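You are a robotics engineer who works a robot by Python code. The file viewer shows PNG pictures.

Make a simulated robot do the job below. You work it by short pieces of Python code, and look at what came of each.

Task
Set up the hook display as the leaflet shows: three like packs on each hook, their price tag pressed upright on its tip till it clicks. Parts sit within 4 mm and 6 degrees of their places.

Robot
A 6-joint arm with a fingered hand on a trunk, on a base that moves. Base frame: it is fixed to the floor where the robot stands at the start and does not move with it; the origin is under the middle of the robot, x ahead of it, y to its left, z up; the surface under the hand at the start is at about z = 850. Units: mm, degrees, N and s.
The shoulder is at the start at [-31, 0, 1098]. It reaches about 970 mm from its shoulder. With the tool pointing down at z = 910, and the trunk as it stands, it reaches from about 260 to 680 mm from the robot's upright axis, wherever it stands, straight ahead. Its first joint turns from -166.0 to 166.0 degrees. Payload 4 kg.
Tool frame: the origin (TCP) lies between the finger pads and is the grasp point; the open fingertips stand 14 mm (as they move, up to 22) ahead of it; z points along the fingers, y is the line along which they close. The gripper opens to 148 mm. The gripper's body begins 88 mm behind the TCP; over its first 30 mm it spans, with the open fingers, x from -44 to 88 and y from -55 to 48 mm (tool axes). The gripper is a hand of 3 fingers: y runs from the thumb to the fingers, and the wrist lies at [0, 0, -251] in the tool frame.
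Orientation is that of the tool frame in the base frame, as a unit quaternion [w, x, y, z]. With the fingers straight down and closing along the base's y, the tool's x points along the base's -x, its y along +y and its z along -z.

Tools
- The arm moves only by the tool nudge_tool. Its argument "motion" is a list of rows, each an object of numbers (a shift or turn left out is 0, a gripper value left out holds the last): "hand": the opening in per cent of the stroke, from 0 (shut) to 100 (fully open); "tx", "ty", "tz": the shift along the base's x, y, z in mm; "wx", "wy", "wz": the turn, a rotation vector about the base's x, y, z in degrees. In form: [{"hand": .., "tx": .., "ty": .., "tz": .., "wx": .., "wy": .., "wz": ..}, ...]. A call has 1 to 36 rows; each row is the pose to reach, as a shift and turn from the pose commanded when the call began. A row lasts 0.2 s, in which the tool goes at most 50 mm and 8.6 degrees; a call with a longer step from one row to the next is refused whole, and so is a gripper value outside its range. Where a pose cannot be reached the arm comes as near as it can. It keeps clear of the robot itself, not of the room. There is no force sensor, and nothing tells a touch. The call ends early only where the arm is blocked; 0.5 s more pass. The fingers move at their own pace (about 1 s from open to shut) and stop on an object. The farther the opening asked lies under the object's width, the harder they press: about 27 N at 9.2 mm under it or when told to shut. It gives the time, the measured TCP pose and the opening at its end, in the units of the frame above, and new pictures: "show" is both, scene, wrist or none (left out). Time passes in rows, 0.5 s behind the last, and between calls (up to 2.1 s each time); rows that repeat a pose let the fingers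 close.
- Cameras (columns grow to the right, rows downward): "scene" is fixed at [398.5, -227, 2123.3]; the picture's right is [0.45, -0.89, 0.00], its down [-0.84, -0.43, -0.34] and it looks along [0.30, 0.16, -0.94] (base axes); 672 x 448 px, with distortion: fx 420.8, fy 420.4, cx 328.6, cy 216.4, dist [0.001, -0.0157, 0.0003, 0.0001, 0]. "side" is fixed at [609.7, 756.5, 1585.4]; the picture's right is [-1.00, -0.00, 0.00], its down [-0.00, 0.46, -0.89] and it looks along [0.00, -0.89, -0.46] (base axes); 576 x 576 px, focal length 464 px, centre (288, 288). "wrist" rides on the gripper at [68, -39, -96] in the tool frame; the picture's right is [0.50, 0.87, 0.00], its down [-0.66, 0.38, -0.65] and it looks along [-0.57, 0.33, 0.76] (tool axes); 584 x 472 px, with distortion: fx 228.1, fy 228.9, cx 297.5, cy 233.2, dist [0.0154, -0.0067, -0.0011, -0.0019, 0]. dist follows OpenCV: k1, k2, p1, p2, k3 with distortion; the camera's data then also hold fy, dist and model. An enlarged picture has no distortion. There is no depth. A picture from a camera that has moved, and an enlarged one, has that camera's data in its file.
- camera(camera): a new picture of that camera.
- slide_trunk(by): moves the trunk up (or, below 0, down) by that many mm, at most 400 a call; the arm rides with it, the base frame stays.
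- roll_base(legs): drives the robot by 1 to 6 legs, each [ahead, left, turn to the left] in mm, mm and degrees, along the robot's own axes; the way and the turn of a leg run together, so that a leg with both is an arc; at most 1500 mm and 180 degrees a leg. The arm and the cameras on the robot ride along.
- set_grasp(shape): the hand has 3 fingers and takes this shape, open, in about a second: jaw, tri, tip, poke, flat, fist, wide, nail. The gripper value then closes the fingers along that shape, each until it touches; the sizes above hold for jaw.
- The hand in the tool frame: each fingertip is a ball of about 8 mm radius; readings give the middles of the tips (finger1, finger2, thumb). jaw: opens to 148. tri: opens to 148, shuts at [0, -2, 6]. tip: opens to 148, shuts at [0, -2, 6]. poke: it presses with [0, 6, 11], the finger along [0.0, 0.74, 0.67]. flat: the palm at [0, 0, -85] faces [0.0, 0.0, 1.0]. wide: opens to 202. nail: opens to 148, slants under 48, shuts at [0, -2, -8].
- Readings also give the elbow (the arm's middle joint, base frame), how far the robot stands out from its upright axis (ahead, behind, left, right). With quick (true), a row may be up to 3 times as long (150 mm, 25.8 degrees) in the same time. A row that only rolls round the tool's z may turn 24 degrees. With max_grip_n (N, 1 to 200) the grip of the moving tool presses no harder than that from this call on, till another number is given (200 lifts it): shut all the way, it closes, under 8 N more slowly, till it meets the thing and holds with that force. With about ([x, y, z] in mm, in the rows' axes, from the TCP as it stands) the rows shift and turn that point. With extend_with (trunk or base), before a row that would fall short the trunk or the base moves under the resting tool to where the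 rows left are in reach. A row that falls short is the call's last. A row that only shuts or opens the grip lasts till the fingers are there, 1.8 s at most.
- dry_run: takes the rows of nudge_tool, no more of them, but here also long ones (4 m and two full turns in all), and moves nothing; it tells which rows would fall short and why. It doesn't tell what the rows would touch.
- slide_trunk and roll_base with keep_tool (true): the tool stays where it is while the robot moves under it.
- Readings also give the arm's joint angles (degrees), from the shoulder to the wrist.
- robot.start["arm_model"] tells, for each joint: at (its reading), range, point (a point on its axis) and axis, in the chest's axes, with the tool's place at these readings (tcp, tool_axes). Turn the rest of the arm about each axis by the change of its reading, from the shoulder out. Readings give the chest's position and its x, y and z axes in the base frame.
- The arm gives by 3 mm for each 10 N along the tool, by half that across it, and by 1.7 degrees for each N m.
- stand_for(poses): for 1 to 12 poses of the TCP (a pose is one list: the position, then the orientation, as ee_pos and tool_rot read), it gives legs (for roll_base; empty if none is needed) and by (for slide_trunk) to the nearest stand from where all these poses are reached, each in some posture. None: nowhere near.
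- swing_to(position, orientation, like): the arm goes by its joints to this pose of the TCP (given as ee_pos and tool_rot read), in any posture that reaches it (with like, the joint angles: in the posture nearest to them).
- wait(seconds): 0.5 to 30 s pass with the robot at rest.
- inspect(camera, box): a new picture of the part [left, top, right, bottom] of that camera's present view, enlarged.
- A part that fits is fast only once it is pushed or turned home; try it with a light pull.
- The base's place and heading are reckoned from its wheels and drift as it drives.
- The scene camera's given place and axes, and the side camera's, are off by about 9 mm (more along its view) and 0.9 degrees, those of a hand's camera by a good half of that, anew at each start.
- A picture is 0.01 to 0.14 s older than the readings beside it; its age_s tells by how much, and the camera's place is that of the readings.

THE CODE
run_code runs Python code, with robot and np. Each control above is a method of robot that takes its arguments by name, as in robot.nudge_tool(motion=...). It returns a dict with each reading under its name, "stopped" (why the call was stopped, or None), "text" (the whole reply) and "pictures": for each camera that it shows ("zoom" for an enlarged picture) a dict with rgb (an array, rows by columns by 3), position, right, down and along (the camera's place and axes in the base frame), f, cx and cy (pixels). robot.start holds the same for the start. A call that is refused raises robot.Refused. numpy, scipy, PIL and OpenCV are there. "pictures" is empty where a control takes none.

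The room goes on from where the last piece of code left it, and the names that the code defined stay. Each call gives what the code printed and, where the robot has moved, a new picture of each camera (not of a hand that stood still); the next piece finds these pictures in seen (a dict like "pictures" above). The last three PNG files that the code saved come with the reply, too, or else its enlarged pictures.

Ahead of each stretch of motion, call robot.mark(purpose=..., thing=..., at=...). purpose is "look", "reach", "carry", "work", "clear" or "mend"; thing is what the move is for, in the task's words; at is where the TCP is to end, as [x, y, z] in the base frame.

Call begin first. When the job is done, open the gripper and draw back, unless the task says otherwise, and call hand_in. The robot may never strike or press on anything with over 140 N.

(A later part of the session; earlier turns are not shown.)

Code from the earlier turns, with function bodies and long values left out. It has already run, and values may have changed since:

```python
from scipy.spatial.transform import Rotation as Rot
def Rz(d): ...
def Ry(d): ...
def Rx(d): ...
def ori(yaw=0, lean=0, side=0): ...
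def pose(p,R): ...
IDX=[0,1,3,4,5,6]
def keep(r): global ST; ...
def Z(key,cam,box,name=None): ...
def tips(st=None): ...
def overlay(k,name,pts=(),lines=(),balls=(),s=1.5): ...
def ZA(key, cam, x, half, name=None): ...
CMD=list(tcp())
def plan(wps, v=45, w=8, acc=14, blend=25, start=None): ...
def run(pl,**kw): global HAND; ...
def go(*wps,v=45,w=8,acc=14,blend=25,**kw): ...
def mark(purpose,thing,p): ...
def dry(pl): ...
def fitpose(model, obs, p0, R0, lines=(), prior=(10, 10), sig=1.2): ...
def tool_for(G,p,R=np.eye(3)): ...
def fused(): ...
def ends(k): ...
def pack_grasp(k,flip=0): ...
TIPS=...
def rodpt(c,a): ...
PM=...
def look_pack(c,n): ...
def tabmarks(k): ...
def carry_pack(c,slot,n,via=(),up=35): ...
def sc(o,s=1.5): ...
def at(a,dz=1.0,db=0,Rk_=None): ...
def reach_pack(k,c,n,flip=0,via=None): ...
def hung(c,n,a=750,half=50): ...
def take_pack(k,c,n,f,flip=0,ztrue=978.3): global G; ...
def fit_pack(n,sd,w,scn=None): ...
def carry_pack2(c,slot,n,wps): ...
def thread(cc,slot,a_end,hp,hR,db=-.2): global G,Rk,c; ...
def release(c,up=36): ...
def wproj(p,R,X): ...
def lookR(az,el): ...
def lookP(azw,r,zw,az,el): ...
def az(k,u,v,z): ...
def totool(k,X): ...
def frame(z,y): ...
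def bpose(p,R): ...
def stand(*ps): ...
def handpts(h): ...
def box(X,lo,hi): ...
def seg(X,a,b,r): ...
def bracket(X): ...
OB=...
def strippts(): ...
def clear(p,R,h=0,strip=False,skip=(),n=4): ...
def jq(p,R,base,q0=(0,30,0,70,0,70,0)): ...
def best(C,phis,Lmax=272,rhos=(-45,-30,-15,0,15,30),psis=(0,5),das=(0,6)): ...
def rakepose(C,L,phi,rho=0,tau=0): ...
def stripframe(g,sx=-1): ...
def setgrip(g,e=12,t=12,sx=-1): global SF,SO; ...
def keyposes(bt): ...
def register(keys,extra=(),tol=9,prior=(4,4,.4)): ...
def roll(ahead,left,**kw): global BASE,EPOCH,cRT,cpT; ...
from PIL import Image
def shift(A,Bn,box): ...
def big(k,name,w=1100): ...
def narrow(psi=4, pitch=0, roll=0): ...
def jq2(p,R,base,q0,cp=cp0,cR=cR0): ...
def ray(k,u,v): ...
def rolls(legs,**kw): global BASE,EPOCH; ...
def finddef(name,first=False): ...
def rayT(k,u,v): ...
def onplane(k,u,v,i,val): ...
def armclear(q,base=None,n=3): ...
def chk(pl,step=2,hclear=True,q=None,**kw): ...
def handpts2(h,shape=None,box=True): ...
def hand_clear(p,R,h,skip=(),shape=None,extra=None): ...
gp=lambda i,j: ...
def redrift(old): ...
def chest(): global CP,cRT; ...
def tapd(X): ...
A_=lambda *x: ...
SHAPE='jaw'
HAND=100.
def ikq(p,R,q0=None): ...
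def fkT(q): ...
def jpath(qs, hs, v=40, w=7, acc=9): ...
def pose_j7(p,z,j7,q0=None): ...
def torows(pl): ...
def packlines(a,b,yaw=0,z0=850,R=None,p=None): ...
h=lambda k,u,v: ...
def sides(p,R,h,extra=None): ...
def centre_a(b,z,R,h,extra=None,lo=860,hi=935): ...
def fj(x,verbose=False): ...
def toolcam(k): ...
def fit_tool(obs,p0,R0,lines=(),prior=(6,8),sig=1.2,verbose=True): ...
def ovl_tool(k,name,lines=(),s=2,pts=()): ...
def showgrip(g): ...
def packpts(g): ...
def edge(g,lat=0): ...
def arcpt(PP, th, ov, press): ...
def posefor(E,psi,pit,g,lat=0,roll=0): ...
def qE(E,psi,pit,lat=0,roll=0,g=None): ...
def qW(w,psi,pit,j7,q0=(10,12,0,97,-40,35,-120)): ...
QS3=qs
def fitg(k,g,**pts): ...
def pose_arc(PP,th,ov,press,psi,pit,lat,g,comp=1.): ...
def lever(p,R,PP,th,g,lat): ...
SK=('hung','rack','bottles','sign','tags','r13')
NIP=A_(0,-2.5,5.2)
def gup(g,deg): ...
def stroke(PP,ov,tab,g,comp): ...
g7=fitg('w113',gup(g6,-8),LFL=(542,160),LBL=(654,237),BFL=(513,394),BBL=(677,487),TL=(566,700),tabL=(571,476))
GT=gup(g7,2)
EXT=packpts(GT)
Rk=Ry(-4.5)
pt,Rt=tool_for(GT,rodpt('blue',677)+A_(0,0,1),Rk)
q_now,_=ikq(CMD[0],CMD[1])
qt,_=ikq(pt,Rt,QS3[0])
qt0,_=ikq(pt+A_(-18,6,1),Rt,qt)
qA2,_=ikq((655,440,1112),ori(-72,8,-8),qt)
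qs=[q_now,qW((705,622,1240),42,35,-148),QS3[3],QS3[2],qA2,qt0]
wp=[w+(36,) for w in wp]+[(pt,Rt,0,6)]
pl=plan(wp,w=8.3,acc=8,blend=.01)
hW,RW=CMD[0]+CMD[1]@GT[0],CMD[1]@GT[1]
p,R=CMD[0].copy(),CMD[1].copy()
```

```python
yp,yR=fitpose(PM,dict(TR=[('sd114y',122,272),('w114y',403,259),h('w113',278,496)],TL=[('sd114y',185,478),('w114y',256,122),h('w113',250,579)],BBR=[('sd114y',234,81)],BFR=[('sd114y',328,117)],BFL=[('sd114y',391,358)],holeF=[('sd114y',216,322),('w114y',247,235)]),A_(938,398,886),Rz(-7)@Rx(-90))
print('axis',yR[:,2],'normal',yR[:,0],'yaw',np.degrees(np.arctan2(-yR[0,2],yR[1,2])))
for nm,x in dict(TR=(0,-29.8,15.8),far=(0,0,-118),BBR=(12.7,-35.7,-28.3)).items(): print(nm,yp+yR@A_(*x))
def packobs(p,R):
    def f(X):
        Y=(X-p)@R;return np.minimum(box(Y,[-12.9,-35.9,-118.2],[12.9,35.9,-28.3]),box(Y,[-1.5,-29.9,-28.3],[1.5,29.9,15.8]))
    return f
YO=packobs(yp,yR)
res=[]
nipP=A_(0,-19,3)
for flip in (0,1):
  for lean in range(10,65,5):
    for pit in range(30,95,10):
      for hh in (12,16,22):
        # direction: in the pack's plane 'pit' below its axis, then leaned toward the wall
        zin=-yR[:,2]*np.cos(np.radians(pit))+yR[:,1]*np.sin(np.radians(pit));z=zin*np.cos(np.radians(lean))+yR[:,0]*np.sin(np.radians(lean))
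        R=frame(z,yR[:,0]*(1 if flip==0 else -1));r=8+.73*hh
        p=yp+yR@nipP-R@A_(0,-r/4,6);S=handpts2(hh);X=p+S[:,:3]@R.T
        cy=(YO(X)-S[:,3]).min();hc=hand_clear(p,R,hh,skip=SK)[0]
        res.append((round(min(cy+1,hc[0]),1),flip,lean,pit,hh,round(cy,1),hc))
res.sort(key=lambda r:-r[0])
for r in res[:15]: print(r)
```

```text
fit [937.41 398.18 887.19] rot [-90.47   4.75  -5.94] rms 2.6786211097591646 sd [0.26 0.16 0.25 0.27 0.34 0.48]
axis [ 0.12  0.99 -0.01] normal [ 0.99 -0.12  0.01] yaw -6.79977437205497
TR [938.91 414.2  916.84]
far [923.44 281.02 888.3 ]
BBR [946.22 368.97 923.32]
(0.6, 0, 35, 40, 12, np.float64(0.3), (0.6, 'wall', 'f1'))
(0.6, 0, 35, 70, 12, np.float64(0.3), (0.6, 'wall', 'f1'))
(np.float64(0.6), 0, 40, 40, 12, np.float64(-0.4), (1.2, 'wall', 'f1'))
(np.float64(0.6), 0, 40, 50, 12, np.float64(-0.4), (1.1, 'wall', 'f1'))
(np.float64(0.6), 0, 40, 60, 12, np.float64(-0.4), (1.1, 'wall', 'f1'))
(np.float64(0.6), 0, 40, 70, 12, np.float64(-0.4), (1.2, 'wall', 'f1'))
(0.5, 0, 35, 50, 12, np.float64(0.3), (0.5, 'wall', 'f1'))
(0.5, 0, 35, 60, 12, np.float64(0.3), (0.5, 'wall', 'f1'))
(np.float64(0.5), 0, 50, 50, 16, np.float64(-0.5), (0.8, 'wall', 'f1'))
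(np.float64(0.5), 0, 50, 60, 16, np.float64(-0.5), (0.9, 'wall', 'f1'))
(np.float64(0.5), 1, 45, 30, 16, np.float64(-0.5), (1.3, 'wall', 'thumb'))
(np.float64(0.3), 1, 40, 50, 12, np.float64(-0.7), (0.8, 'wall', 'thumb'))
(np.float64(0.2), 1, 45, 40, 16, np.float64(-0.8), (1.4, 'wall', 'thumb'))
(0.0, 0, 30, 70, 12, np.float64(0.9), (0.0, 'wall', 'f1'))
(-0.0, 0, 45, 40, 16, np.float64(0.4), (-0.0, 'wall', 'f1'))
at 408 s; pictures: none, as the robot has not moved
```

```python
yR0=Rz(-6.8)@Rx(-90);yp0=A_(937.4,398.2,886)
YO=packobs(yp0,yR0)
def pinchR(Rp,lean,pit,flip=0):
    zin=-Rp[:,2]*np.cos(np.radians(pit))+Rp[:,1]*np.sin(np.radians(pit));z=zin*np.cos(np.radians(lean))+Rp[:,0]*np.sin(np.radians(lean))
    return frame(z,Rp[:,0]*(1 if flip==0 else -1)),zin
def at_fingers(F,R,hh): r=8+.73*hh;return F-R@A_(0,r/2,6)
for lean,pit,hh in [(38,50,14),(40,50,14),(42,50,16),(40,60,14),(42,60,16)]:
    R,zin=pinchR(yR0,lean,pit)
    best=max(((min((YO(at_fingers(yp0+yR0@A_(x,-15.5,-1),R,hh)+handpts2(hh)[:,:3]@R.T)-handpts2(hh)[:,3]).min(),hand_clear(at_fingers(yp0+yR0@A_(x,-15.5,-1),R,hh),R,hh,skip=SK)[0][0]),x) for x in np.arange(8,14,.25)))
    p=at_fingers(yp0+yR0@A_(best[1],-15.5,-1),R,hh);q,e=ikq(p,R,[15,30,0,80,-30,40,0]);print(lean,pit,hh,np.round(best,1),np.round(p,1),np.round(q[IDX]),armclear(q,n=2),hand_clear(p,R,hh,skip=SK)[:5])
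    print('   tips in pack',[np.round(yR0.T@(p+R@A_(*t)-yp0),1).tolist() for t in [((8+.73*hh)*.866,(8+.73*hh)/2,6),(-(8+.73*hh)*.866,(8+.73*hh)/2,6),(0,-(8+.73*hh),6)]])
R,zin=pinchR(yR0,0,50);Gs=(R.T@(yR0@A_(0,15.5,1))+NIP,R.T@yR0)
for yaw in (0,-30,-60,-90,-135,30):
    p,Rr=tool_for(Gs,A_(560,320,968.5),Rz(yaw));q,e=ikq(p,Rr,[40,30,0,80,0,70,-40-yaw]);print(yaw,np.round(p),np.round(q[IDX]),round(e,1),armclear(q,n=1),hand_clear(p,Rr,0)[:1])
```

```text
38 50 14 [-0.2 11.8] [938.1 396.5 900.8] [ 14.  49.  76. -94.  24.  63.] [(91.2, 'tap', 'fore'), (109.6, 'wall', 'wrist')] [(-0.2, 'wall', 'f1'), (2.7, 'wall', 'f2'), (10.9, 'post', 'thumb'), (12.8, 'panel', 'thumb'), (15.6, 'post', 'palm')]
   tips in pack [[11.8, -5.4, 11.1], [11.8, -25.6, -13.1], [-9.8, -2.6, -11.8]]
40 50 14 [-0.6 11.5] [937.8 396.3 900.5] [  14.   49.   78. -103.   23.   71.] [(94.7, 'tap', 'fore'), (112.6, 'post', 'wrist')] [(0.1, 'wall', 'f1'), (2.9, 'wall', 'f2'), (9.3, 'post', 'thumb'), (11.2, 'panel', 'thumb'), (13.5, 'post', 'palm')]
   tips in pack [[11.5, -5.4, 11.1], [11.5, -25.6, -13.1], [-9.4, -2.0, -12.3]]
42 50 16 [-0.3 11.8] [937.5 395.8 899.9] [  15.   49.   80. -111.   22.   80.] [(98.5, 'tap', 'fore'), (113.4, 'post', 'wrist')] [(-0.3, 'wall', 'f1'), (2.8, 'wall', 'f2'), (7.1, 'post', 'thumb'), (9.0, 'panel', 'thumb'), (11.1, 'post', 'palm')]
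   tips in pack [[11.8, -4.5, 12.1], [11.8, -26.5, -14.1], [-10.2, -0.4, -13.7]]
40 60 14 [-0.9 11.8] [938.1 396.5 900.4] [ 17.  48.  77. -88.  13.  62.] [(77.1, 'post', 'wrist'), (98.1, 'panel', 'wrist')] [(-0.4, 'wall', 'f1'), (2.9, 'wall', 'f2'), (3.9, 'post', 'palm'), (9.5, 'post', 'thumb'), (11.4, 'panel', 'thumb')]
   tips in pack [[11.8, -7.6, 12.7], [11.8, -23.4, -14.7], [-9.2, -0.3, -9.8]]
42 60 16 [-0.8 12. ] [937.8 396.1 899.7] [  17.   48.   79. -103.   12.   77.] [(77.9, 'post', 'wrist'), (100.2, 'panel', 'wrist')] [(-0.7, 'wall', 'f1'), (2.1, 'post', 'palm'), (2.8, 'wall', 'f2'), (7.8, 'post', 'thumb'), (9.7, 'panel', 'thumb')]
   tips in pack [[12.0, -7.0, 13.8], [12.0, -24.0, -15.8], [-9.9, 1.6, -10.9]]
0 [562. 301. 971.] [ 59.  59.  50.  31. 112. -63.] 0.0 [(76.6, 'hung', 'wrist')] [(78.5, 'hung', 'palm')]
-30 [552. 302. 971.] [ 66.  47.  77.  45.  92. -54.] 0.0 [(182.2, 'hung', 'wrist')] [(103.1, 'bench', 'f2')]
-60 [544. 308. 971.] [ 71.  35. 102.  62.  72. -50.] 0.0 [(193.5, 'bracket', 'upper')] [(97.7, 'tags', 'f2')]
-90 [541. 318. 971.] [ 70.  24. 125.  88.  54. -52.] 0.0 [(208.2, 'tags', 'wrist')] [(84.6, 'tags', 'f2')]
-135 [544. 332. 971.] [ 49.  12. 143. -14. -31. 105.] 0.0 [(226.5, 'tags', 'wrist')] [(86.9, 'tags', 'f2')]
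30 [572. 304. 971.] [ 50.  72.  21.  15. 131. -79.] 0.0 [(-9.5, 'hung', 'wrist')] [(0.6, 'hung', 'neck')]
at 408 s; pictures: none, as the robot has not moved
```

```python
Rp_=Rz(-4)@Rx(-90);LEANP,PITP,HP=38,44,14
Rpin,zin=pinchR(Rp_,LEANP,PITP)
Fp=yp0+yR0@A_(11,-15,-3.5);ppin=at_fingers(Fp,Rpin,HP)
S=handpts2(HP);print((YO(ppin+S[:,:3]@Rpin.T)-S[:,3]).min(),hand_clear(ppin,Rpin,HP,skip=SK)[:4])
print([np.round(yR0.T@(ppin+Rpin@A_(*t)-yp0),1).tolist() for t in [((8+.73*HP)*.866,(8+.73*HP)/2,6),(-(8+.73*HP)*.866,(8+.73*HP)/2,6),(0,-(8+.73*HP),6)]])
app=A_(-3,22,30);phov=ppin+app
q_now,_=ikq(CMD[0],CMD[1]);qh,_=ikq(phov,Rpin,[14,49,0,76,-94,24,63]);print(np.round(qh))
q1,_=ikq((765,440,1120),ori(-95,14,-16),q_now);R2=frame([.5,-.42,-.76],[1,0,0]);q2,_=ikq((875,465,1010),R2,[15,30,0,85,-40,30,10]);print(np.round(q1),np.round(q2))
OB['yel']=YO
wp=jpath([q_now,q1,q2,qh],[12,14,14,14]);wp=[w+((40,) if i<48 else (18,)) for i,w in enumerate(wp)];pl=plan(wp,w=7,acc=7,blend=.01);print(len(pl));chk(pl)
```

```text
-2.750070341270881 [(1.5, 'wall', 'f1'), (3.1, 'wall', 'f2'), (4.9, 'post', 'thumb'), (6.8, 'panel', 'thumb')]
[[10.5, -3.6, 7.4], [11.5, -26.4, -14.4], [-9.9, -3.3, -16.6]]
[  12.   46.    0.   81. -102.   28.   67.]
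[ 22.  16.   0.  83.  -7.  53. -15.] [ 13.  28.   0.  90. -45.  22.  17.]
16
0 [ 744.  356. 1143.] [ 32  27  62   1  74 -33] 0.0 [(46.0, 'shelf', 'wrist'), (69.4, 'bracket', 'wrist')] [(14.2, 'hung', 'thumb'), (18.9, 'hung', 'f2')]
2 [ 749.  387. 1141.] [ 29  22  69   0  69 -29] 0.0 [(66.7, 'shelf', 'wrist'), (96.4, 'bracket', 'wrist')] [(25.0, 'hung', 'f2'), (32.3, 'hung', 'thumb')]
4 [ 761.  438. 1122.] [ 22  16  83  -7  55 -17] 0.0 [(121.0, 'shelf', 'wrist'), (156.9, 'bracket', 'wrist')] [(42.8, 'post', 'f2'), (61.2, 'hung', 'f2')]
6 [ 824.  449. 1085.] [ 17  20  87 -21  36  -2] 0.0 [(141.4, 'tap', 'wrist'), (152.4, 'shelf', 'wrist')] [(34.5, 'post', 'f2'), (47.9, 'panel', 'f2')]
8 [ 872.  466. 1025.] [ 13  27  89 -40  23  13] 0.0 [(85.5, 'tap', 'wrist'), (170.9, 'post', 'wrist')] [(55.7, 'post', 'f2'), (57.7, 'panel', 'f2')]
10 [883. 450. 964.] [ 12  34  89 -64  23  34] 0.0 [(80.2, 'tap', 'fore'), (145.2, 'post', 'wrist')] [(46.5, 'post', 'f2'), (48.0, 'post', 'thumb')]
12 [906. 432. 936.] [ 12  41  85 -85  24  52] 0.0 [(74.4, 'tap', 'fore'), (134.2, 'wall', 'wrist')] [(28.7, 'yel', 'f2'), (29.5, 'yel', 'f1')]
14 [930. 418. 930.] [  12   45   82 -100   27   65] 0.0 [(72.8, 'tap', 'fore'), (120.6, 'wall', 'wrist')] [(6.8, 'yel', 'f1'), (8.9, 'wall', 'f1')]
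15 [934. 416. 930.] [  12   46   81 -102   28   66] 0.0 [(72.8, 'tap', 'fore'), (118.5, 'wall', 'wrist')] [(4.5, 'wall', 'f1'), (5.6, 'yel', 'f1')]
at 408 s; pictures: none, as the robot has not moved
```

```python
import time
for n in ['plan','run','go','chk','pinchR','at_fingers','lever','hand_clear','handpts2','overlay','fitpose','packlines','packobs','mark','grip','dry','inhand','tool_for','at','narrow','ori']:
    try:
        print(finddef(n))
    except Exception as e:
        print(n,'ERR',e)
```

```text
[('code26', 'def plan(wps,v=45,w=8,acc=14,blend=25,start=None):\n    # wps: list of (p,R or None,hand or None[,speed]) in table frame; returns list of (p,R,hand)\n    p0,R0=start or CMD;Ps=[np.array(p0,float)];Rs=[R0];Hs=[HAND];Vs=[]\n    for x in wps:\n        Ps.append(np.array(x[0],float));Rs.append(Rs[-1] if len(x)<2 or x[1] is None else x[1]);Hs.append(Hs[-1] if len(x)<3 or x[2] is None else x[2]);Vs.append(x[3] if len(x)>3 else v)\n    L=[max(np.linalg.norm(Ps[i+1]-Ps[i]),np.degrees(Rot.from_matrix(Rs[i+1]@Rs[i].T).magnitude())*Vs[i]/w,.01) for i in range(len(Vs))]\n    S=np.r_[0,np.cumsum(L)];Ps=np.array(Ps);sl=Slerp(S,Rot.from_matrix(Rs))\n    def pos(s):\n        p=np.array([np.interp(s,S,Ps[:,k]) for k in range(3)])\n        for i in range(1,len(S)-1):\n            h=min(blend,L[i-1]*.45,L[i]*.45)\n            if abs(s-S[i])<h:\n                dd=(Ps[i+1]-Ps[i])/L[i]-(Ps[i]-Ps[i-1])/L[i-1];p=p+dd*(h-abs(s-S[i]))**2/(4*h)\n        return p\n    g=np.linspace(0,S[-1],1500);ds=g[1];vm=np.array(Vs,float)[np.clip(np.searchsorted(S,g)-1,0,len(Vs)-1)]\n    vm[0]=min(vm[0],acc*.3);vm[-1]=min(vm[-1],acc*.2)\n    for i in range(1,len(g)): vm[i]=min(vm[i],np.sqrt(vm[i-1]**2+2*acc*ds))\n    for i in range(len(g)-2,-1,-1): vm[i]=min(vm[i],np.sqrt(vm[i+1]**2+2*acc*ds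))\n    t=np.r_[0,np.cumsum(ds/((vm[1:]+vm[:-1])/2))];n=max(1,int(np.ceil(t[-1]-1e-6)))\n    ss=np.interp(np.arange(1,n+1)*t[-1]/n,t,g);ss[-1]=S[-1]\n    return [(pos(s),sl(min(s,S[-1])).as_matrix(),float(np.interp(s,S,Hs))) for s in ss]')]
[('code26', "def run(pl,**kw):\n    global HAND\n    for i in range(0,len(pl),36):\n        c=pl[i:i+36];r=keep(robot.nudge_tool(motion=torows(c),**kw))\n        CMD[0],CMD[1]=c[-1][0].copy(),c[-1][1].copy();HAND=c[-1][2]\n        p,R=tcp()\n        print('t',r['clock'],'rows',len(c),'tcp',p,'err',p-CMD[0],np.degrees(Rot.from_matrix(R@CMD[1].T).as_rotvec()),'gap',r['finger_gap'],'tips',r['fingertips'],'q',np.round(r['joint angles']))\n        if r['stopped']:\n            print('STOPPED',r['text']);CMD[0],CMD[1]=p,R;raise RuntimeError('stopped')\n    return r")]
[('code26', 'def go(*wps,v=45,w=8,acc=14,blend=25,**kw): return run(plan(wps,v,w,acc,blend),**kw)')]
[('code202', "def chk(pl,step=2,hclear=True,q=None,**kw):\n    q=np.array(ST['joint angles'],float) if q is None else q\n    for i,(p,R,h) in enumerate(pl):\n        q,e=ik(p,R,CP,cRT,q)\n        if i%step==0 or i==len(pl)-1: print(i,np.round(p),np.round(q[IDX]).astype(int),round(e,1),armclear(q,n=2),hand_clear(p,R,h,**kw)[:2])\n    return q")]
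[('code251', 'def pinchR(Rp,lean,pit,flip=0):\n    zin=-Rp[:,2]*np.cos(np.radians(pit))+Rp[:,1]*np.sin(np.radians(pit));z=zin*np.cos(np.radians(lean))+Rp[:,0]*np.sin(np.radians(lean))\n    return frame(z,Rp[:,0]*(1 if flip==0 else -1)),zin')]
[('code251', 'def at_fingers(F,R,hh): r=8+.73*hh;return F-R@A_(0,r/2,6)')]
[('code236', 'def lever(p,R,PP,th,g,lat):\n    u=Rx(-th)@A_(0,0,1);r=R@(edge(g,lat)-A_(0,-2.5,5.2));return np.cross(r,u)@R[:,1]')]
[('code202', 'def hand_clear(p,R,h,skip=(),shape=None,extra=None):\n    S=handpts2(h,shape)\n    if extra is not None: S=np.r_[S,extra]\n    X=p+S[:,:3]@R.T;o=[]\n    for k,f in OB.items():\n        if k in skip: continue\n        d=f(X)-S[:,3]\n        for j in np.unique(S[:,4]):\n            m=S[:,4]==j;o.append((round(float(d[m].min()),1),k,NM[int(j)]))\n    return sorted(o)')]
[('code202', "def handpts2(h,shape=None,box=True):\n    shape=shape or SHAPE;S=[]\n    def cap(a,b,ra,rb,n,nm):\n        for t in np.linspace(0,1,n): S.append((*(np.array(a)*(1-t)+np.array(b)*t),ra*(1-t)+rb*t,nm))\n    rt=8+.73*h\n    for i,an in enumerate((30,150,270)):\n        e=np.array([np.cos(np.radians(an)),np.sin(np.radians(an)),0]);q=lambda r,z:e*r+[0,0,z]\n        if shape=='flat':\n            pp=[q(33,-88),q(28,-38),q(23,-8),q(18,15.4)] if i<2 else [q(33,-88),q(0,-50),q(-20,-28),q(-32.6,-11.2)]\n        else: pp=[q(33,-88),q(44+.33*(rt-8),-39.5),q(25+.75*(rt-8),-13),q(rt,6)]\n        cap(pp[0],pp[1],10,10,9,i);cap(pp[1],pp[2],10,9.5,6,i);cap(pp[2],pp[3],9.5,8.5,6,i)\n    for z in (-90,-112,-134):\n        for t in np.linspace(-1,1,13):\n            for s in (-1,1): S.append((42*s,46*t,z,2,3));S.append((42*t,46*s,z,2,3))\n    for x in np.linspace(-42,42,9):\n        for y in np.linspace(-46,46,13): S.append((x,y,-90,2,3))\n    cap([0,0,-150],[0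,0,-205],36,38,5,4)\n    for dx in (-1,0,1):\n        for dy in (-1,0,1):\n            for z in (-94,-112): S.append((70+dx*12,-39+dy*10,z,6,6))\n    return np.array(S,float)")]
[('code25', "def overlay(k,name,pts=(),lines=(),balls=(),s=1.5):\n    q=cor(P[k]);im=Image.fromarray(q['rgb']);im=im.resize((int(im.width*s),int(im.height*s)),Image.LANCZOS);d=ImageDraw.Draw(im)\n    for x in pts:\n        u,v=proj(q,B(x))[0]*s;d.line([u-6,v,u+6,v],fill='magenta');d.line([u,v-6,u,v+6],fill='magenta')\n    for L in lines: d.line([tuple(x) for x in proj(q,B(np.array(L)))*s],fill='red')\n    for c,r in balls: d.line([tuple(x) for x in sphere_outline(q,c,r)*s],fill='cyan')\n    im.save(name);return im")]
[('code33', "def fitpose(model,obs,p0,R0,lines=(),prior=(10,10),sig=1.2):\n    # obs: {name:[(pic,u,v)]}; lines: (pic,u,v,P1,P2) pixel lies on the projected model line\n    Q={}\n    def g(a):\n        if a not in Q: Q[a]=cor(P[a])\n        return Q[a]\n    def f(x):\n        R=Rot.from_rotvec(np.radians(x[3:])).as_matrix()@R0;p=p0+x[:3];r=[x[:3]/prior[0],x[3:]/prior[1]]\n        for k,o in obs.items():\n            for a,u,v in o: r.append((proj(g(a),B(p+R@np.array(model[k],float)))[0]-[u+.5,v+.5])/sig)\n        for a,u,v,A1,A2 in lines:\n            e=proj(g(a),B(np.array([p+R@np.array(A1,float),p+R@np.array(A2,float)])));d=e[1]-e[0];d/=np.linalg.norm(d);w=np.array([u+.5,v+.5])-e[0]\n            r.append([(d[0]*w[1]-d[1]*w[0])/sig])\n        return np.concatenate(r)\n    s=least_squares(f,np.zeros(6),loss='soft_l1');R=Rot.from_rotvec(np.radians(s.x[3:])).as_matrix()@R0\n    print('fit',p0+s.x[:3],'rot',np.degrees(Rot.from_matrix(R).as_rotvec()),'rms',np.sqrt(np.mean(s.fun[6:]**2))*sig,'sd',np.sqrt(np.diag(np.linalg.inv(s.jac.T@s.jac))))\n    return p0+s.x[:3],R")]
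[('code213', 'def packlines(a,b,yaw=0,z0=850,R=None,p=None):\n    R=Rz(yaw) if R is None else R;p=A_(a,b,z0+118) if p is None else p\n    L=[[(-12.7,35.7,-28.3),(12.7,35.7,-28.3),(12.7,-35.7,-28.3),(-12.7,-35.7,-28.3),(-12.7,35.7,-28.3),(-12.7,35.7,-118),(12.7,35.7,-118),(12.7,35.7,-28.3)],\n       [(-12.7,-35.7,-28.3),(-12.7,-35.7,-118),(-12.7,35.7,-118)],[(12.7,-35.7,-28.3),(12.7,-35.7,-118),(12.7,35.7,-118)],[(0,29.6,-28.3),(0,29.6,15.6),(0,-29.6,15.6),(0,-29.6,-28.3)]]\n    return [[p+R@A_(*x) for x in l] for l in L]')]
[('code250', 'def packobs(p,R):\n    def f(X):\n        Y=(X-p)@R;return np.minimum(box(Y,[-12.9,-35.9,-118.2],[12.9,35.9,-28.3]),box(Y,[-1.5,-29.9,-28.3],[1.5,29.9,15.8]))\n    return f')]
[('code26', 'def mark(purpose,thing,p): robot.mark(purpose=purpose,thing=thing,at=[round(float(x),1) for x in B(p)])')]
[('code26', 'def grip(h,n=1,**kw): return run([(CMD[0].copy(),CMD[1].copy(),float(h))]*n,**kw)')]
[('code26', "def dry(pl): print(robot.dry_run(motion=torows(pl[:36]))['text'])")]
[('code33', 'def inhand(p,R,st=None):\n    tp_,tR=tcp(st);return tR.T@(p-tp_),tR.T@R'), ('code35', 'def inhand(p,R): return CMD[1].T@(p-CMD[0]),CMD[1].T@R')]
[('code33', 'def tool_for(G,p,R=np.eye(3)):\n    tR=R@G[1].T;return np.array(p,float)-tR@G[0],tR')]
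[('code80', 'def at(a,dz=1.0,db=0,Rk_=None): return tool_for(G,rodpt(c,a)+[0,db,dz],Rk if Rk_ is None else Rk_)')]
[('code194', 'def narrow(psi=4,pitch=0,roll=0):\n    # hand points along -b, yawed psi toward the wall, pitched down; thumb toward wall, camera on top\n    R0=frame([0,-1,0],[-1,0,0])\n    return Rz(psi)@Rx(pitch)@R0@Rz(roll)')]
[('code18', 'def ori(yaw=0,lean=0,side=0):\n    # table frame orientation; yaw 0: tool y=+b ; yaw 90: tool y=-a (thumb toward display); lean>0: wrist leans back toward robot\n    return Rx(side)@Ry(-lean)@Rz(yaw)@DOWN')]
at 408 s; pictures: none, as the robot has not moved
```

```python
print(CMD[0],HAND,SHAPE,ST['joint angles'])
print(yp0,Rot.from_matrix(yR0).as_rotvec(degrees=True))
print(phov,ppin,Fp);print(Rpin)
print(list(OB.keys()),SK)
chk(pl,1)
for n in ['Z','ZA','big','topview','onplane','h','showgrip','fitg','ovl_tool','fit_tool','gup','edge','arcpt','posefor','pose_arc','stroke','jpath','ikq','fused','tips','tcp']:
    try:
        for x in finddef(n): print(x[0]);print(x[1])
    except Exception as e:
        print(n,'ERR',e)
```

```text
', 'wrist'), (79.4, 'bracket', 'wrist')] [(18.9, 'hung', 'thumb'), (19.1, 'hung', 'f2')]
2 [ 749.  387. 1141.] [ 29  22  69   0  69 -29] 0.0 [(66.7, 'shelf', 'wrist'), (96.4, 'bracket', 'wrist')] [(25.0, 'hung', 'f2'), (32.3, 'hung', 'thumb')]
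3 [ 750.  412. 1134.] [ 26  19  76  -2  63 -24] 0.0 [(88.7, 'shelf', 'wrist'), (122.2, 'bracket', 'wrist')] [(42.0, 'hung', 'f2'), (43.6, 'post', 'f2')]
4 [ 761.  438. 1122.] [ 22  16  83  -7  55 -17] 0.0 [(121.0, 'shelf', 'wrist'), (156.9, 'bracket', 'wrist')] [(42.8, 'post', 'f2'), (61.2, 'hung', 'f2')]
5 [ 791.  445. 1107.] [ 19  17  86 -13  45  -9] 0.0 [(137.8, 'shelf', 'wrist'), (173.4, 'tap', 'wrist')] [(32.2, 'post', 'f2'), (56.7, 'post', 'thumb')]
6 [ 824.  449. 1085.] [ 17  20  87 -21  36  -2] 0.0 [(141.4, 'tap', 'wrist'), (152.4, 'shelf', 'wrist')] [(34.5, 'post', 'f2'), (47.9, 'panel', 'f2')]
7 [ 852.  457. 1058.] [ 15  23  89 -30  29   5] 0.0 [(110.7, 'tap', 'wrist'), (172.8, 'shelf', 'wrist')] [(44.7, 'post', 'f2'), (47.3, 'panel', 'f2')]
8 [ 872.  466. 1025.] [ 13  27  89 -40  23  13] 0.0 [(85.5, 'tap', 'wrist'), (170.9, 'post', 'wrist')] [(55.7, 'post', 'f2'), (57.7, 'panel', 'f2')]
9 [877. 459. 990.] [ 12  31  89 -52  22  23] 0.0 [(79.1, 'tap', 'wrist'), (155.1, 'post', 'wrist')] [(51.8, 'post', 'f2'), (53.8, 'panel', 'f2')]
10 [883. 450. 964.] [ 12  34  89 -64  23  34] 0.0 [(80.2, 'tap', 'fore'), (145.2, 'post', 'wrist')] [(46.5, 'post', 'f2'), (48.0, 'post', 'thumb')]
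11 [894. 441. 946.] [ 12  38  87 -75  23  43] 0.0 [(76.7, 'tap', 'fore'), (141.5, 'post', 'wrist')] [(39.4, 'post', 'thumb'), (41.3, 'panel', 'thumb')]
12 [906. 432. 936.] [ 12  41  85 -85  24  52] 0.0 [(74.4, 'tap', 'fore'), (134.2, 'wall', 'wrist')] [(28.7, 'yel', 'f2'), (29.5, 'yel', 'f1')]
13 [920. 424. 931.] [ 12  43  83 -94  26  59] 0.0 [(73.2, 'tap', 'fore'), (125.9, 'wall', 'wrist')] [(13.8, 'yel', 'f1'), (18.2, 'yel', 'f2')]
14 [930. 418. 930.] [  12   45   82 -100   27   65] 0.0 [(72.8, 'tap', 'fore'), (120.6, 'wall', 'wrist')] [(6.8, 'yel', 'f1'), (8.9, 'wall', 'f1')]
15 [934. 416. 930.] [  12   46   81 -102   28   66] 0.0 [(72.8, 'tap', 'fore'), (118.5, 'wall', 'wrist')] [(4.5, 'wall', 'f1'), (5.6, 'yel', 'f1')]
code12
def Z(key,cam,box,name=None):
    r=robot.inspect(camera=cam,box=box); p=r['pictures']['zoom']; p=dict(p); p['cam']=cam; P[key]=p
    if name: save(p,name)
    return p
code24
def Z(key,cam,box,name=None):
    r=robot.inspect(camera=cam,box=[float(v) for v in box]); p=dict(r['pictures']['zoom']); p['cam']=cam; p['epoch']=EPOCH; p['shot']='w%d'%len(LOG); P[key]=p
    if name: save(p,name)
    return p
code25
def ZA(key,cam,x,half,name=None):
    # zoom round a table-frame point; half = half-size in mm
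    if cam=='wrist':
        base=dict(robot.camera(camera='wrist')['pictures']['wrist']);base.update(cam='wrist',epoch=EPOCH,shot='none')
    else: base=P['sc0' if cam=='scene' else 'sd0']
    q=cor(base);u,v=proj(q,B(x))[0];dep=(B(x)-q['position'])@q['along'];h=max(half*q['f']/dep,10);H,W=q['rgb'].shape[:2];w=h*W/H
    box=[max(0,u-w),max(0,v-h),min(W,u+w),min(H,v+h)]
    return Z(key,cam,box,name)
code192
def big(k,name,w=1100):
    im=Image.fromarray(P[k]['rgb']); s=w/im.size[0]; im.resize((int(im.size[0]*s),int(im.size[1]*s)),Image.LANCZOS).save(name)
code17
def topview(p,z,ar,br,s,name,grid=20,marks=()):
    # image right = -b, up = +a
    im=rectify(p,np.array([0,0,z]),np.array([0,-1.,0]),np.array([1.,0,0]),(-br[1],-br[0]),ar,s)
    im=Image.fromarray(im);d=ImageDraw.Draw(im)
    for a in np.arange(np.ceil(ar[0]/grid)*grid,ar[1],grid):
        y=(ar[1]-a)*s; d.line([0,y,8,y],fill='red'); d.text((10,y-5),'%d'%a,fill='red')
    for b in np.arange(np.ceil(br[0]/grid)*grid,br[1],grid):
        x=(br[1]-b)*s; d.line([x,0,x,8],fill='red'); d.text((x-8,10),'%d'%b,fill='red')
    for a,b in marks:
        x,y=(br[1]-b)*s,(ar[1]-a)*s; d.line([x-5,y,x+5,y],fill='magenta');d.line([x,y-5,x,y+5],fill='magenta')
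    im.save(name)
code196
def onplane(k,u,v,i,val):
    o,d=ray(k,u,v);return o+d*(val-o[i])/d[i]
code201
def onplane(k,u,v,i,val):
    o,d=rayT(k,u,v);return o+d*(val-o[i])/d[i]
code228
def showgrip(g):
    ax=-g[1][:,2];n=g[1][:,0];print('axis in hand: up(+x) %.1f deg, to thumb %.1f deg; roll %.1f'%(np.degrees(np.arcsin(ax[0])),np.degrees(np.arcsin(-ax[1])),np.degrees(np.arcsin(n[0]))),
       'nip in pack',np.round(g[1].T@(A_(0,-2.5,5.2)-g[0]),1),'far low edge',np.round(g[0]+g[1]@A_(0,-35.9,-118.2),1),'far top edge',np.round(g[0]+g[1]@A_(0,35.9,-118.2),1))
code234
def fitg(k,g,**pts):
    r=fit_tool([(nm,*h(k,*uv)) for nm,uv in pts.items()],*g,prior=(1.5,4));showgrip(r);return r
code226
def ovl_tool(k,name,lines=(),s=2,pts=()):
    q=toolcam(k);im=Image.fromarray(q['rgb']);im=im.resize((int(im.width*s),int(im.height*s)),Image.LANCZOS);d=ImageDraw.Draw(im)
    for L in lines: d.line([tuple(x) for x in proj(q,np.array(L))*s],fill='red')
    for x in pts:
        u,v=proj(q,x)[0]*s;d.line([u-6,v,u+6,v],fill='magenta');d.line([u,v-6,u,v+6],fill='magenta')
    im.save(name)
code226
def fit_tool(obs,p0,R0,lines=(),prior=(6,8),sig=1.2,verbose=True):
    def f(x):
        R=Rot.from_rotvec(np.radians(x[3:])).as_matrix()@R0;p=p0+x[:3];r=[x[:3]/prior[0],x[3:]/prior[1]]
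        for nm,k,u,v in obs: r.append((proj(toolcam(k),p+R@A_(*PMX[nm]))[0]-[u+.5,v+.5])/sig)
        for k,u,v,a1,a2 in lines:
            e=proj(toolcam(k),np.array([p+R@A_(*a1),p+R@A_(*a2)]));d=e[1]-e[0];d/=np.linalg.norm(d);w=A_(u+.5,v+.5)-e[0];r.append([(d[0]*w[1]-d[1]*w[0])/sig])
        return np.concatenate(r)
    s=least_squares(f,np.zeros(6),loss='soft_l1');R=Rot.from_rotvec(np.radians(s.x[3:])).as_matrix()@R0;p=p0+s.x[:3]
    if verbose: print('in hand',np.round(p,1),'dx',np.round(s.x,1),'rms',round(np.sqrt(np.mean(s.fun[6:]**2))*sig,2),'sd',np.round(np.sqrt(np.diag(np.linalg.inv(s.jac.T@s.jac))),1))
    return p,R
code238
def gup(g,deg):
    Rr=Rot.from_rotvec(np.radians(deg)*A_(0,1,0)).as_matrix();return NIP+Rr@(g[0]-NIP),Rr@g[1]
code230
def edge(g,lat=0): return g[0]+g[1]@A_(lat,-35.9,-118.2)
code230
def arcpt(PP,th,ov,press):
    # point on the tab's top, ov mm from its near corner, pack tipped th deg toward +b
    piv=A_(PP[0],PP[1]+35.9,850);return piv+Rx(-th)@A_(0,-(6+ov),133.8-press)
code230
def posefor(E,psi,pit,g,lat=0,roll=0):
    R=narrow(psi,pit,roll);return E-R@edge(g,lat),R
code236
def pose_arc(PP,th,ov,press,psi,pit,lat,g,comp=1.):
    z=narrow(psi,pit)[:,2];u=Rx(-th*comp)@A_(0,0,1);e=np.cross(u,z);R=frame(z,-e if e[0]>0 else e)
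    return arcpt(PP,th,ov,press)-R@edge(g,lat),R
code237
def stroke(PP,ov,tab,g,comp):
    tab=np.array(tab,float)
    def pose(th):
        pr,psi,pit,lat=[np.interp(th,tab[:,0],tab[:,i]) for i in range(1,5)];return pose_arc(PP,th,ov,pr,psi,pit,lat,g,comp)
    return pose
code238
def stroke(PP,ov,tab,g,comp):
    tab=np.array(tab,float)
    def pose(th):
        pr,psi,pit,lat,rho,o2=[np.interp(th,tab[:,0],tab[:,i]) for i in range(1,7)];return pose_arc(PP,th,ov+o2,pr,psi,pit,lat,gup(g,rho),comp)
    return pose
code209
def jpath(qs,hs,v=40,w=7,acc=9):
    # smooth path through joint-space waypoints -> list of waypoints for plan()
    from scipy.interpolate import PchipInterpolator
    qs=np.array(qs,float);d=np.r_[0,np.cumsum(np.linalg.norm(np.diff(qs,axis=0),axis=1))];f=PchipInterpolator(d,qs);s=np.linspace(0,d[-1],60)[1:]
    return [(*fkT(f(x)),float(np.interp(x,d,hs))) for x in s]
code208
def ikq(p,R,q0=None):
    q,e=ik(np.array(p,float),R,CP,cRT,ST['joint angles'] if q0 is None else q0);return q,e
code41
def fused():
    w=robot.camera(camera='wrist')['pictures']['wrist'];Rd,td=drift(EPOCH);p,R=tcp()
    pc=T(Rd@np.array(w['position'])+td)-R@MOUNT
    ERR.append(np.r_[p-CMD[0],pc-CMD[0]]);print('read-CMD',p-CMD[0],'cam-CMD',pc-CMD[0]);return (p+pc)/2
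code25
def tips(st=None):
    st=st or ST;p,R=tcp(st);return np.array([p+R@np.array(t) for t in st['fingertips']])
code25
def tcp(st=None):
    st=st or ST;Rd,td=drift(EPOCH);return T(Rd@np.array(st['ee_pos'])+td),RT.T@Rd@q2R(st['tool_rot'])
at 408 s; pictures: none, as the robot has not moved
```

```python
print(CMD[0],HAND,SHAPE,ST['joint angles'])
print(yp0,Rot.from_matrix(yR0).as_rotvec(degrees=True))
print(phov,ppin,Fp);print(Rpin)
print(list(OB.keys()),SK)
s=robot.camera(camera='scene')['pictures']['scene'];d=robot.camera(camera='side')['pictures']['side']
im=Image.new('RGB',(672+576,576));im.paste(Image.fromarray(s['rgb']),(0,0));im.paste(Image.fromarray(d['rgb']),(672,0));im.save('both.png')
ZA('sd116','side',A_(915,330,890),130)
overlay('sd116','o1.png',lines=packlines(0,0,R=yR0,p=yp0),s=1.6)
ZA('sc116','scene',A_(915,330,890),130)
overlay('sc116','o2.png',lines=packlines(0,0,R=yR0,p=yp0),s=1.6)
```

```text
[ 743.19  350.1  1142.99] 12.0 jaw [33.0, 26.9, 0.0, 61.5, 1.0, 74.0, -34.1]
[937.4 398.2 886. ] [-89.88   5.34  -5.34]
[934.02 415.55 930.39] [937.02 393.55 900.39] [947.91 393.42 901.  ]
[[ 0.05  0.82  0.57]
 [ 0.69  0.39 -0.61]
 [-0.72  0.43 -0.55]]
['wall', 'panel', 'post', 'shelf', 'bracket', 'bench', 'ledge', 'hung', 'rim', 'tap', 'rack', 'bottles', 'sign', 'tags', 'r13', 'plate', 'yel'] ('hung', 'rack', 'bottles', 'sign', 'tags', 'r13')
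at 408 s; pictures: both.png, o1.png, o2.png
```

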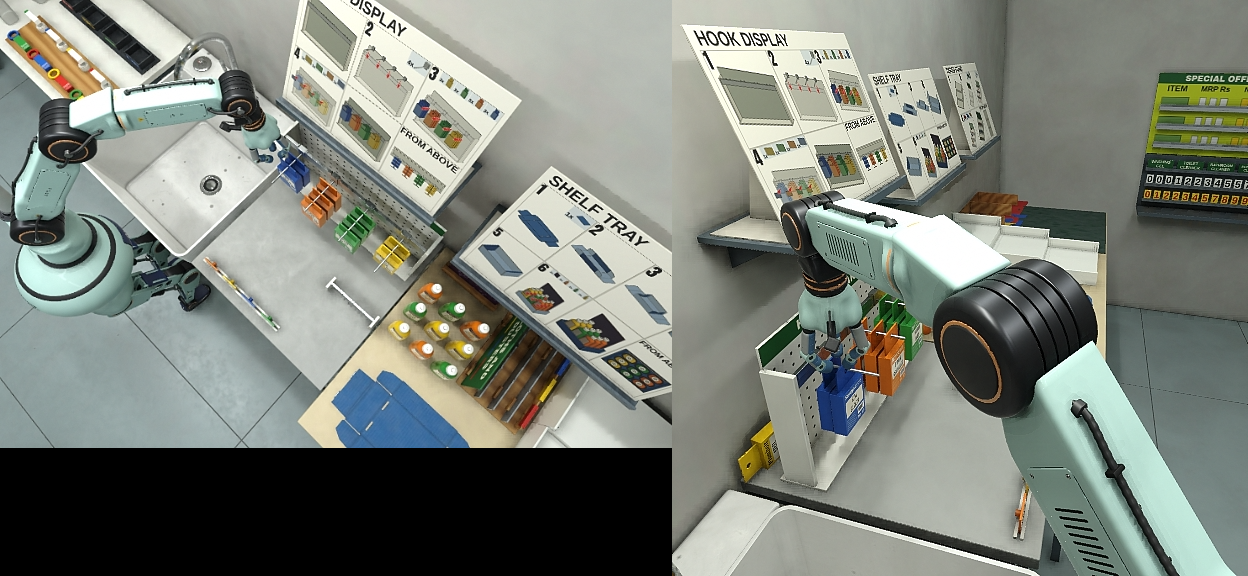

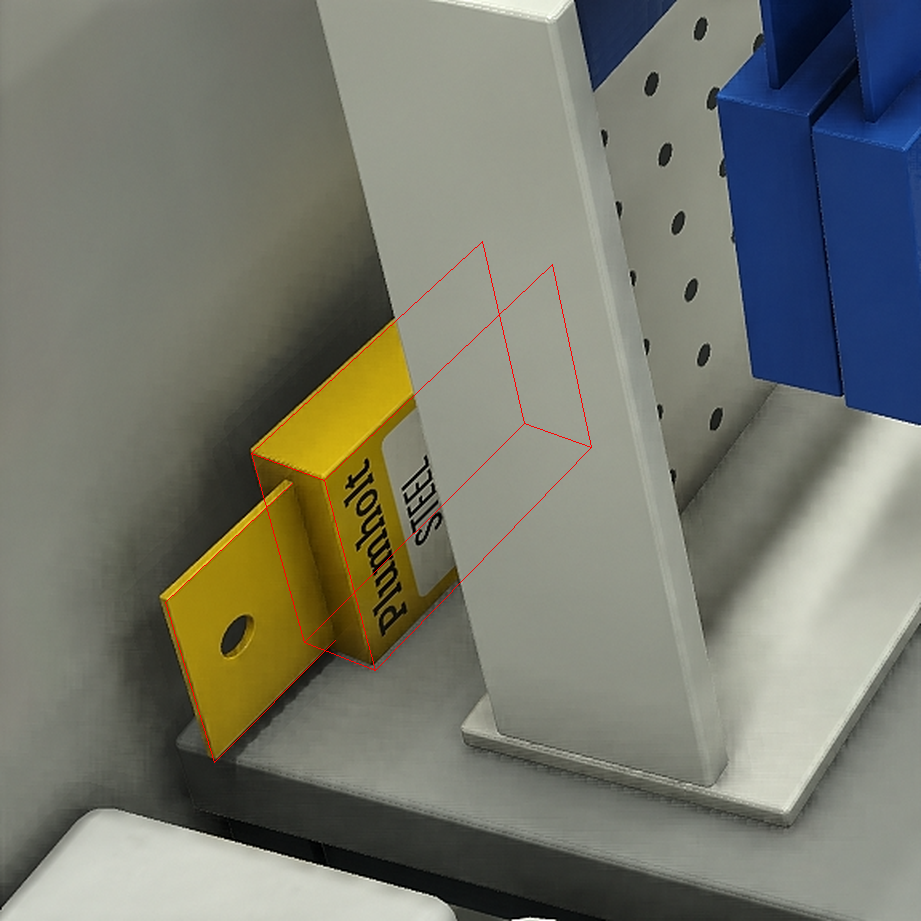

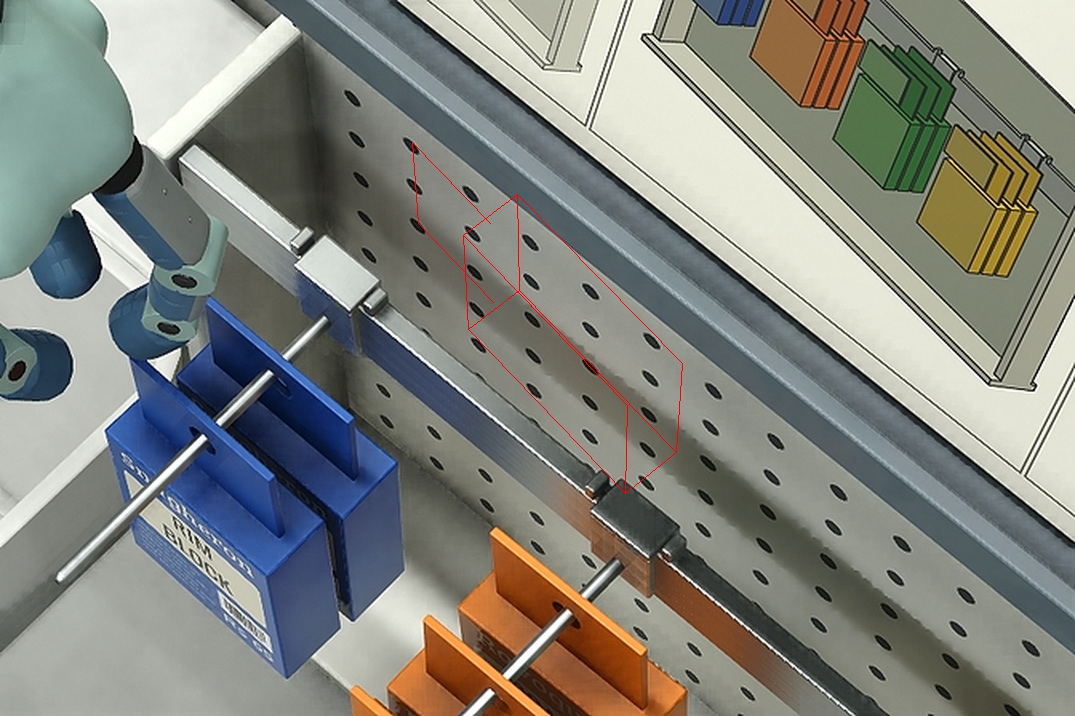

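```python
for lean,pit,hh,pt in [(38,44,14,(11.5,-15,-3.5)),(38,50,14,(11.5,-15.5,-1)),(38,50,16,(11.5,-15.5,-1)),(42,50,16,(11,-15.5,-1)),(35,50,14,(11,-17,0)),(38,50,18,(11,-16,0)),(45,50,18,(11,-16,0))]:
    R_,zin=pinchR(yR0,lean,pit);F=yp0+yR0@A_(*pt);p_=at_fingers(F,R_,hh)
    q,e=ikq(p_,R_,chk.__globals__.get('qq',None))
    r=8+.73*hh
    tp=[yR0.T@(p_+R_@A_(r*np.cos(np.radians(an)),r*np.sin(np.radians(an)),6)-yp0) for an in (30,150,270)]
    print(lean,pit,hh,pt,np.round(p_,1),hand_clear(p_,R_,hh)[:5]);print('   tips in pack',np.round(tp,1).tolist())
print(yR0.T@(Fp-yp0))
```

```text
38 44 14 (11.5, -15, -3.5) [937.5 394.  900.4] [(-1.3, 'yel', 'f1'), (0.0, 'yel', 'thumb'), (0.1, 'yel', 'f2'), (0.5, 'wall', 'f1'), (3.1, 'wall', 'f2')]
   tips in pack [[11.5, -3.6, 7.5], [11.5, -26.4, -14.5], [-10.0, -3.3, -15.6]]
38 50 14 (11.5, -15.5, -1) [937.8 396.6 900.8] [(-0.3, 'yel', 'f1'), (0.0, 'yel', 'thumb'), (0.1, 'wall', 'f1'), (0.1, 'yel', 'f2'), (2.9, 'wall', 'f2')]
   tips in pack [[11.5, -5.4, 11.1], [11.5, -25.6, -13.1], [-10.0, -2.6, -11.8]]
38 50 16 (11.5, -15.5, -1) [937.2 396.4 900.5] [(-0.0, 'wall', 'f1'), (0.1, 'yel', 'f1'), (0.1, 'yel', 'f2'), (1.8, 'yel', 'thumb'), (3.0, 'wall', 'f2')]
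   tips in pack [[11.5, -4.5, 12.1], [11.5, -26.5, -14.1], [-11.8, -1.6, -12.7]]
42 50 16 (11, -15.5, -1) [936.8 395.9 899.9] [(-0.8, 'yel', 'f1'), (-0.6, 'yel', 'f2'), (0.4, 'wall', 'f1'), (0.9, 'yel', 'thumb'), (3.5, 'wall', 'f2')]
   tips in pack [[11.0, -4.5, 12.1], [11.0, -26.5, -14.1], [-10.9, -0.4, -13.7]]
35 50 14 (11, -17, 0) [937.5 398.  902.8] [(-0.2, 'yel', 'f1'), (0.0, 'yel', 'f2'), (0.4, 'wall', 'f1'), (1.4, 'yel', 'thumb'), (3.3, 'wall', 'f2')]
   tips in pack [[11.0, -6.9, 12.1], [11.0, -27.1, -12.1], [-11.4, -5.0, -10.1]]
38 50 18 (11, -16, 0) [936.2 397.2 900.6] [(-0.1, 'yel', 'f1'), (-0.1, 'yel', 'f2'), (0.2, 'wall', 'f1'), (3.5, 'wall', 'f2'), (4.0, 'yel', 'thumb')]
   tips in pack [[11.0, -4.2, 14.0], [11.0, -27.8, -14.0], [-14.0, -1.0, -12.5]]
45 50 18 (11, -16, 0) [936.4 396.2 899.5] [(-0.6, 'yel', 'f1'), (-0.6, 'yel', 'f2'), (0.2, 'wall', 'f1'), (1.4, 'yel', 'thumb'), (3.5, 'wall', 'f2')]
   tips in pack [[11.0, -4.2, 14.0], [11.0, -27.8, -14.0], [-11.4, 1.2, -14.4]]
[ 11.  -15.   -3.5]
at 408 s; pictures: none, as the robot has not moved
```

```python
Rn,zin=pinchR(yR0,38,48);Fn=yp0+yR0@A_(11.3,-16,-1);pn=at_fingers(Fn,Rn,17);hv=pn+A_(-2,21,30)
dp=hv-pl[-1][0];dR=Rot.from_matrix(Rn@pl[-1][1].T).as_rotvec();n=len(pl)
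pl2=[]
for i,(p_,R_,h_) in enumerate(pl):
    w=np.clip((i-5)/(n-1-5),0,1);w=w*w*(3-2*w)
    pl2.append((p_+dp*w,Rot.from_rotvec(dR*w).as_matrix()@R_,h_+(17-pl[-1][2])*w))
qh=chk(pl2,3)
print(pn,hv)
dry(pl2)
```

```text
0 [ 744.  356. 1143.] [ 32  27  62   1  74 -33] 0.0 [(46.0, 'shelf', 'wrist'), (69.4, 'bracket', 'wrist')] [(14.2, 'hung', 'thumb'), (18.9, 'hung', 'f2')]
3 [ 750.  412. 1134.] [ 26  19  76  -2  63 -24] 0.0 [(88.7, 'shelf', 'wrist'), (122.2, 'bracket', 'wrist')] [(42.0, 'hung', 'f2'), (43.6, 'post', 'f2')]
6 [ 824.  449. 1085.] [ 17  20  87 -21  36  -2] 0.0 [(141.6, 'tap', 'wrist'), (152.1, 'shelf', 'wrist')] [(34.5, 'post', 'f2'), (47.8, 'panel', 'f2')]
9 [877. 460. 991.] [ 13  31  89 -49  23  21] 0.0 [(80.9, 'tap', 'wrist'), (153.5, 'post', 'wrist')] [(51.2, 'post', 'f2'), (53.1, 'panel', 'f2')]
12 [906. 434. 936.] [ 12  41  84 -77  24  47] 0.0 [(76.4, 'tap', 'fore'), (130.8, 'wall', 'wrist')] [(29.1, 'yel', 'f2'), (31.0, 'yel', 'f1')]
15 [935. 417. 931.] [ 12  45  79 -93  27  61] 0.0 [(73.1, 'tap', 'fore'), (112.3, 'wall', 'wrist')] [(2.1, 'wall', 'f1'), (5.3, 'wall', 'f2')]
[936.73 396.23 900.84] [934.73 417.23 930.84]
every row is in reach
fingertips at the last pose, as now bent (base frame): [[1030.0, 168.0, 920.0], [1022.0, 148.0, 940.0], [1004.0, 156.0, 918.0]]
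at 408 s; pictures: scene, wrist, side
```

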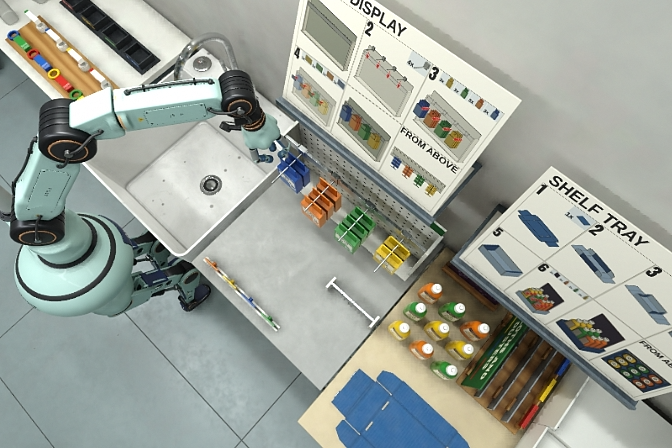

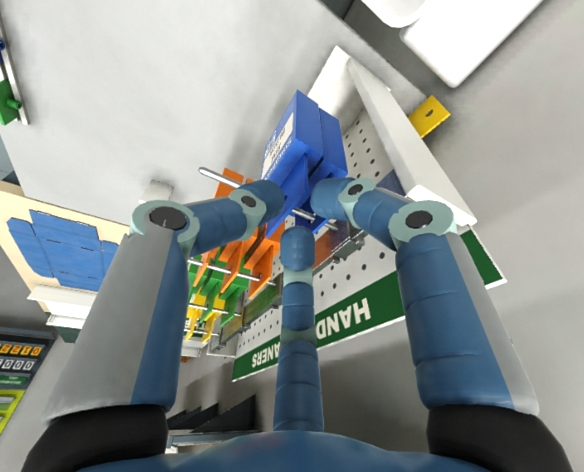

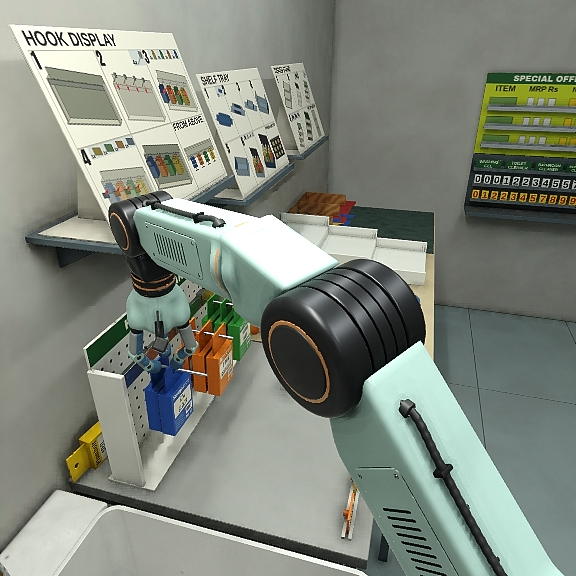

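```python
pl3=[(p_+A_(-2.5,0,0)*np.clip((i-9)/6,0,1),R_,h_) for i,(p_,R_,h_) in enumerate(pl2)]
mark('reach','yellow pack',pn)
run(pl3)
pf=fused()
ZA('w116','wrist',yp0+A_(0,-5,10),70);ZA('sd116','side',yp0+A_(0,5,20),70)
def balls(): return [(t,8) for t in tips()]
overlay('w116','o1.png',lines=packlines(0,0,R=yR0,p=yp0),balls=balls(),s=2)
overlay('sd116','o2.png',lines=packlines(0,0,R=yR0,p=yp0),balls=balls(),s=2)
```

```text
t 411.2 rows 16 tcp [929.75 418.73 932.  ] err [-2.48  1.51  1.16] [ 0.1   0.35 -0.13] gap 23.6 tips [[16.5, 9.9, 5.9], [-17.4, 10.4, 5.8], [-0.3, -19.0, 5.4]] q [ 12.  45.   0.  80. -92.  27.  61.]
read-CMD [-2.48  1.51  1.16] cam-CMD [-1.81 -0.3   1.48]
at 411 s; pictures: scene, wrist, side, o1.png, o2.png
```

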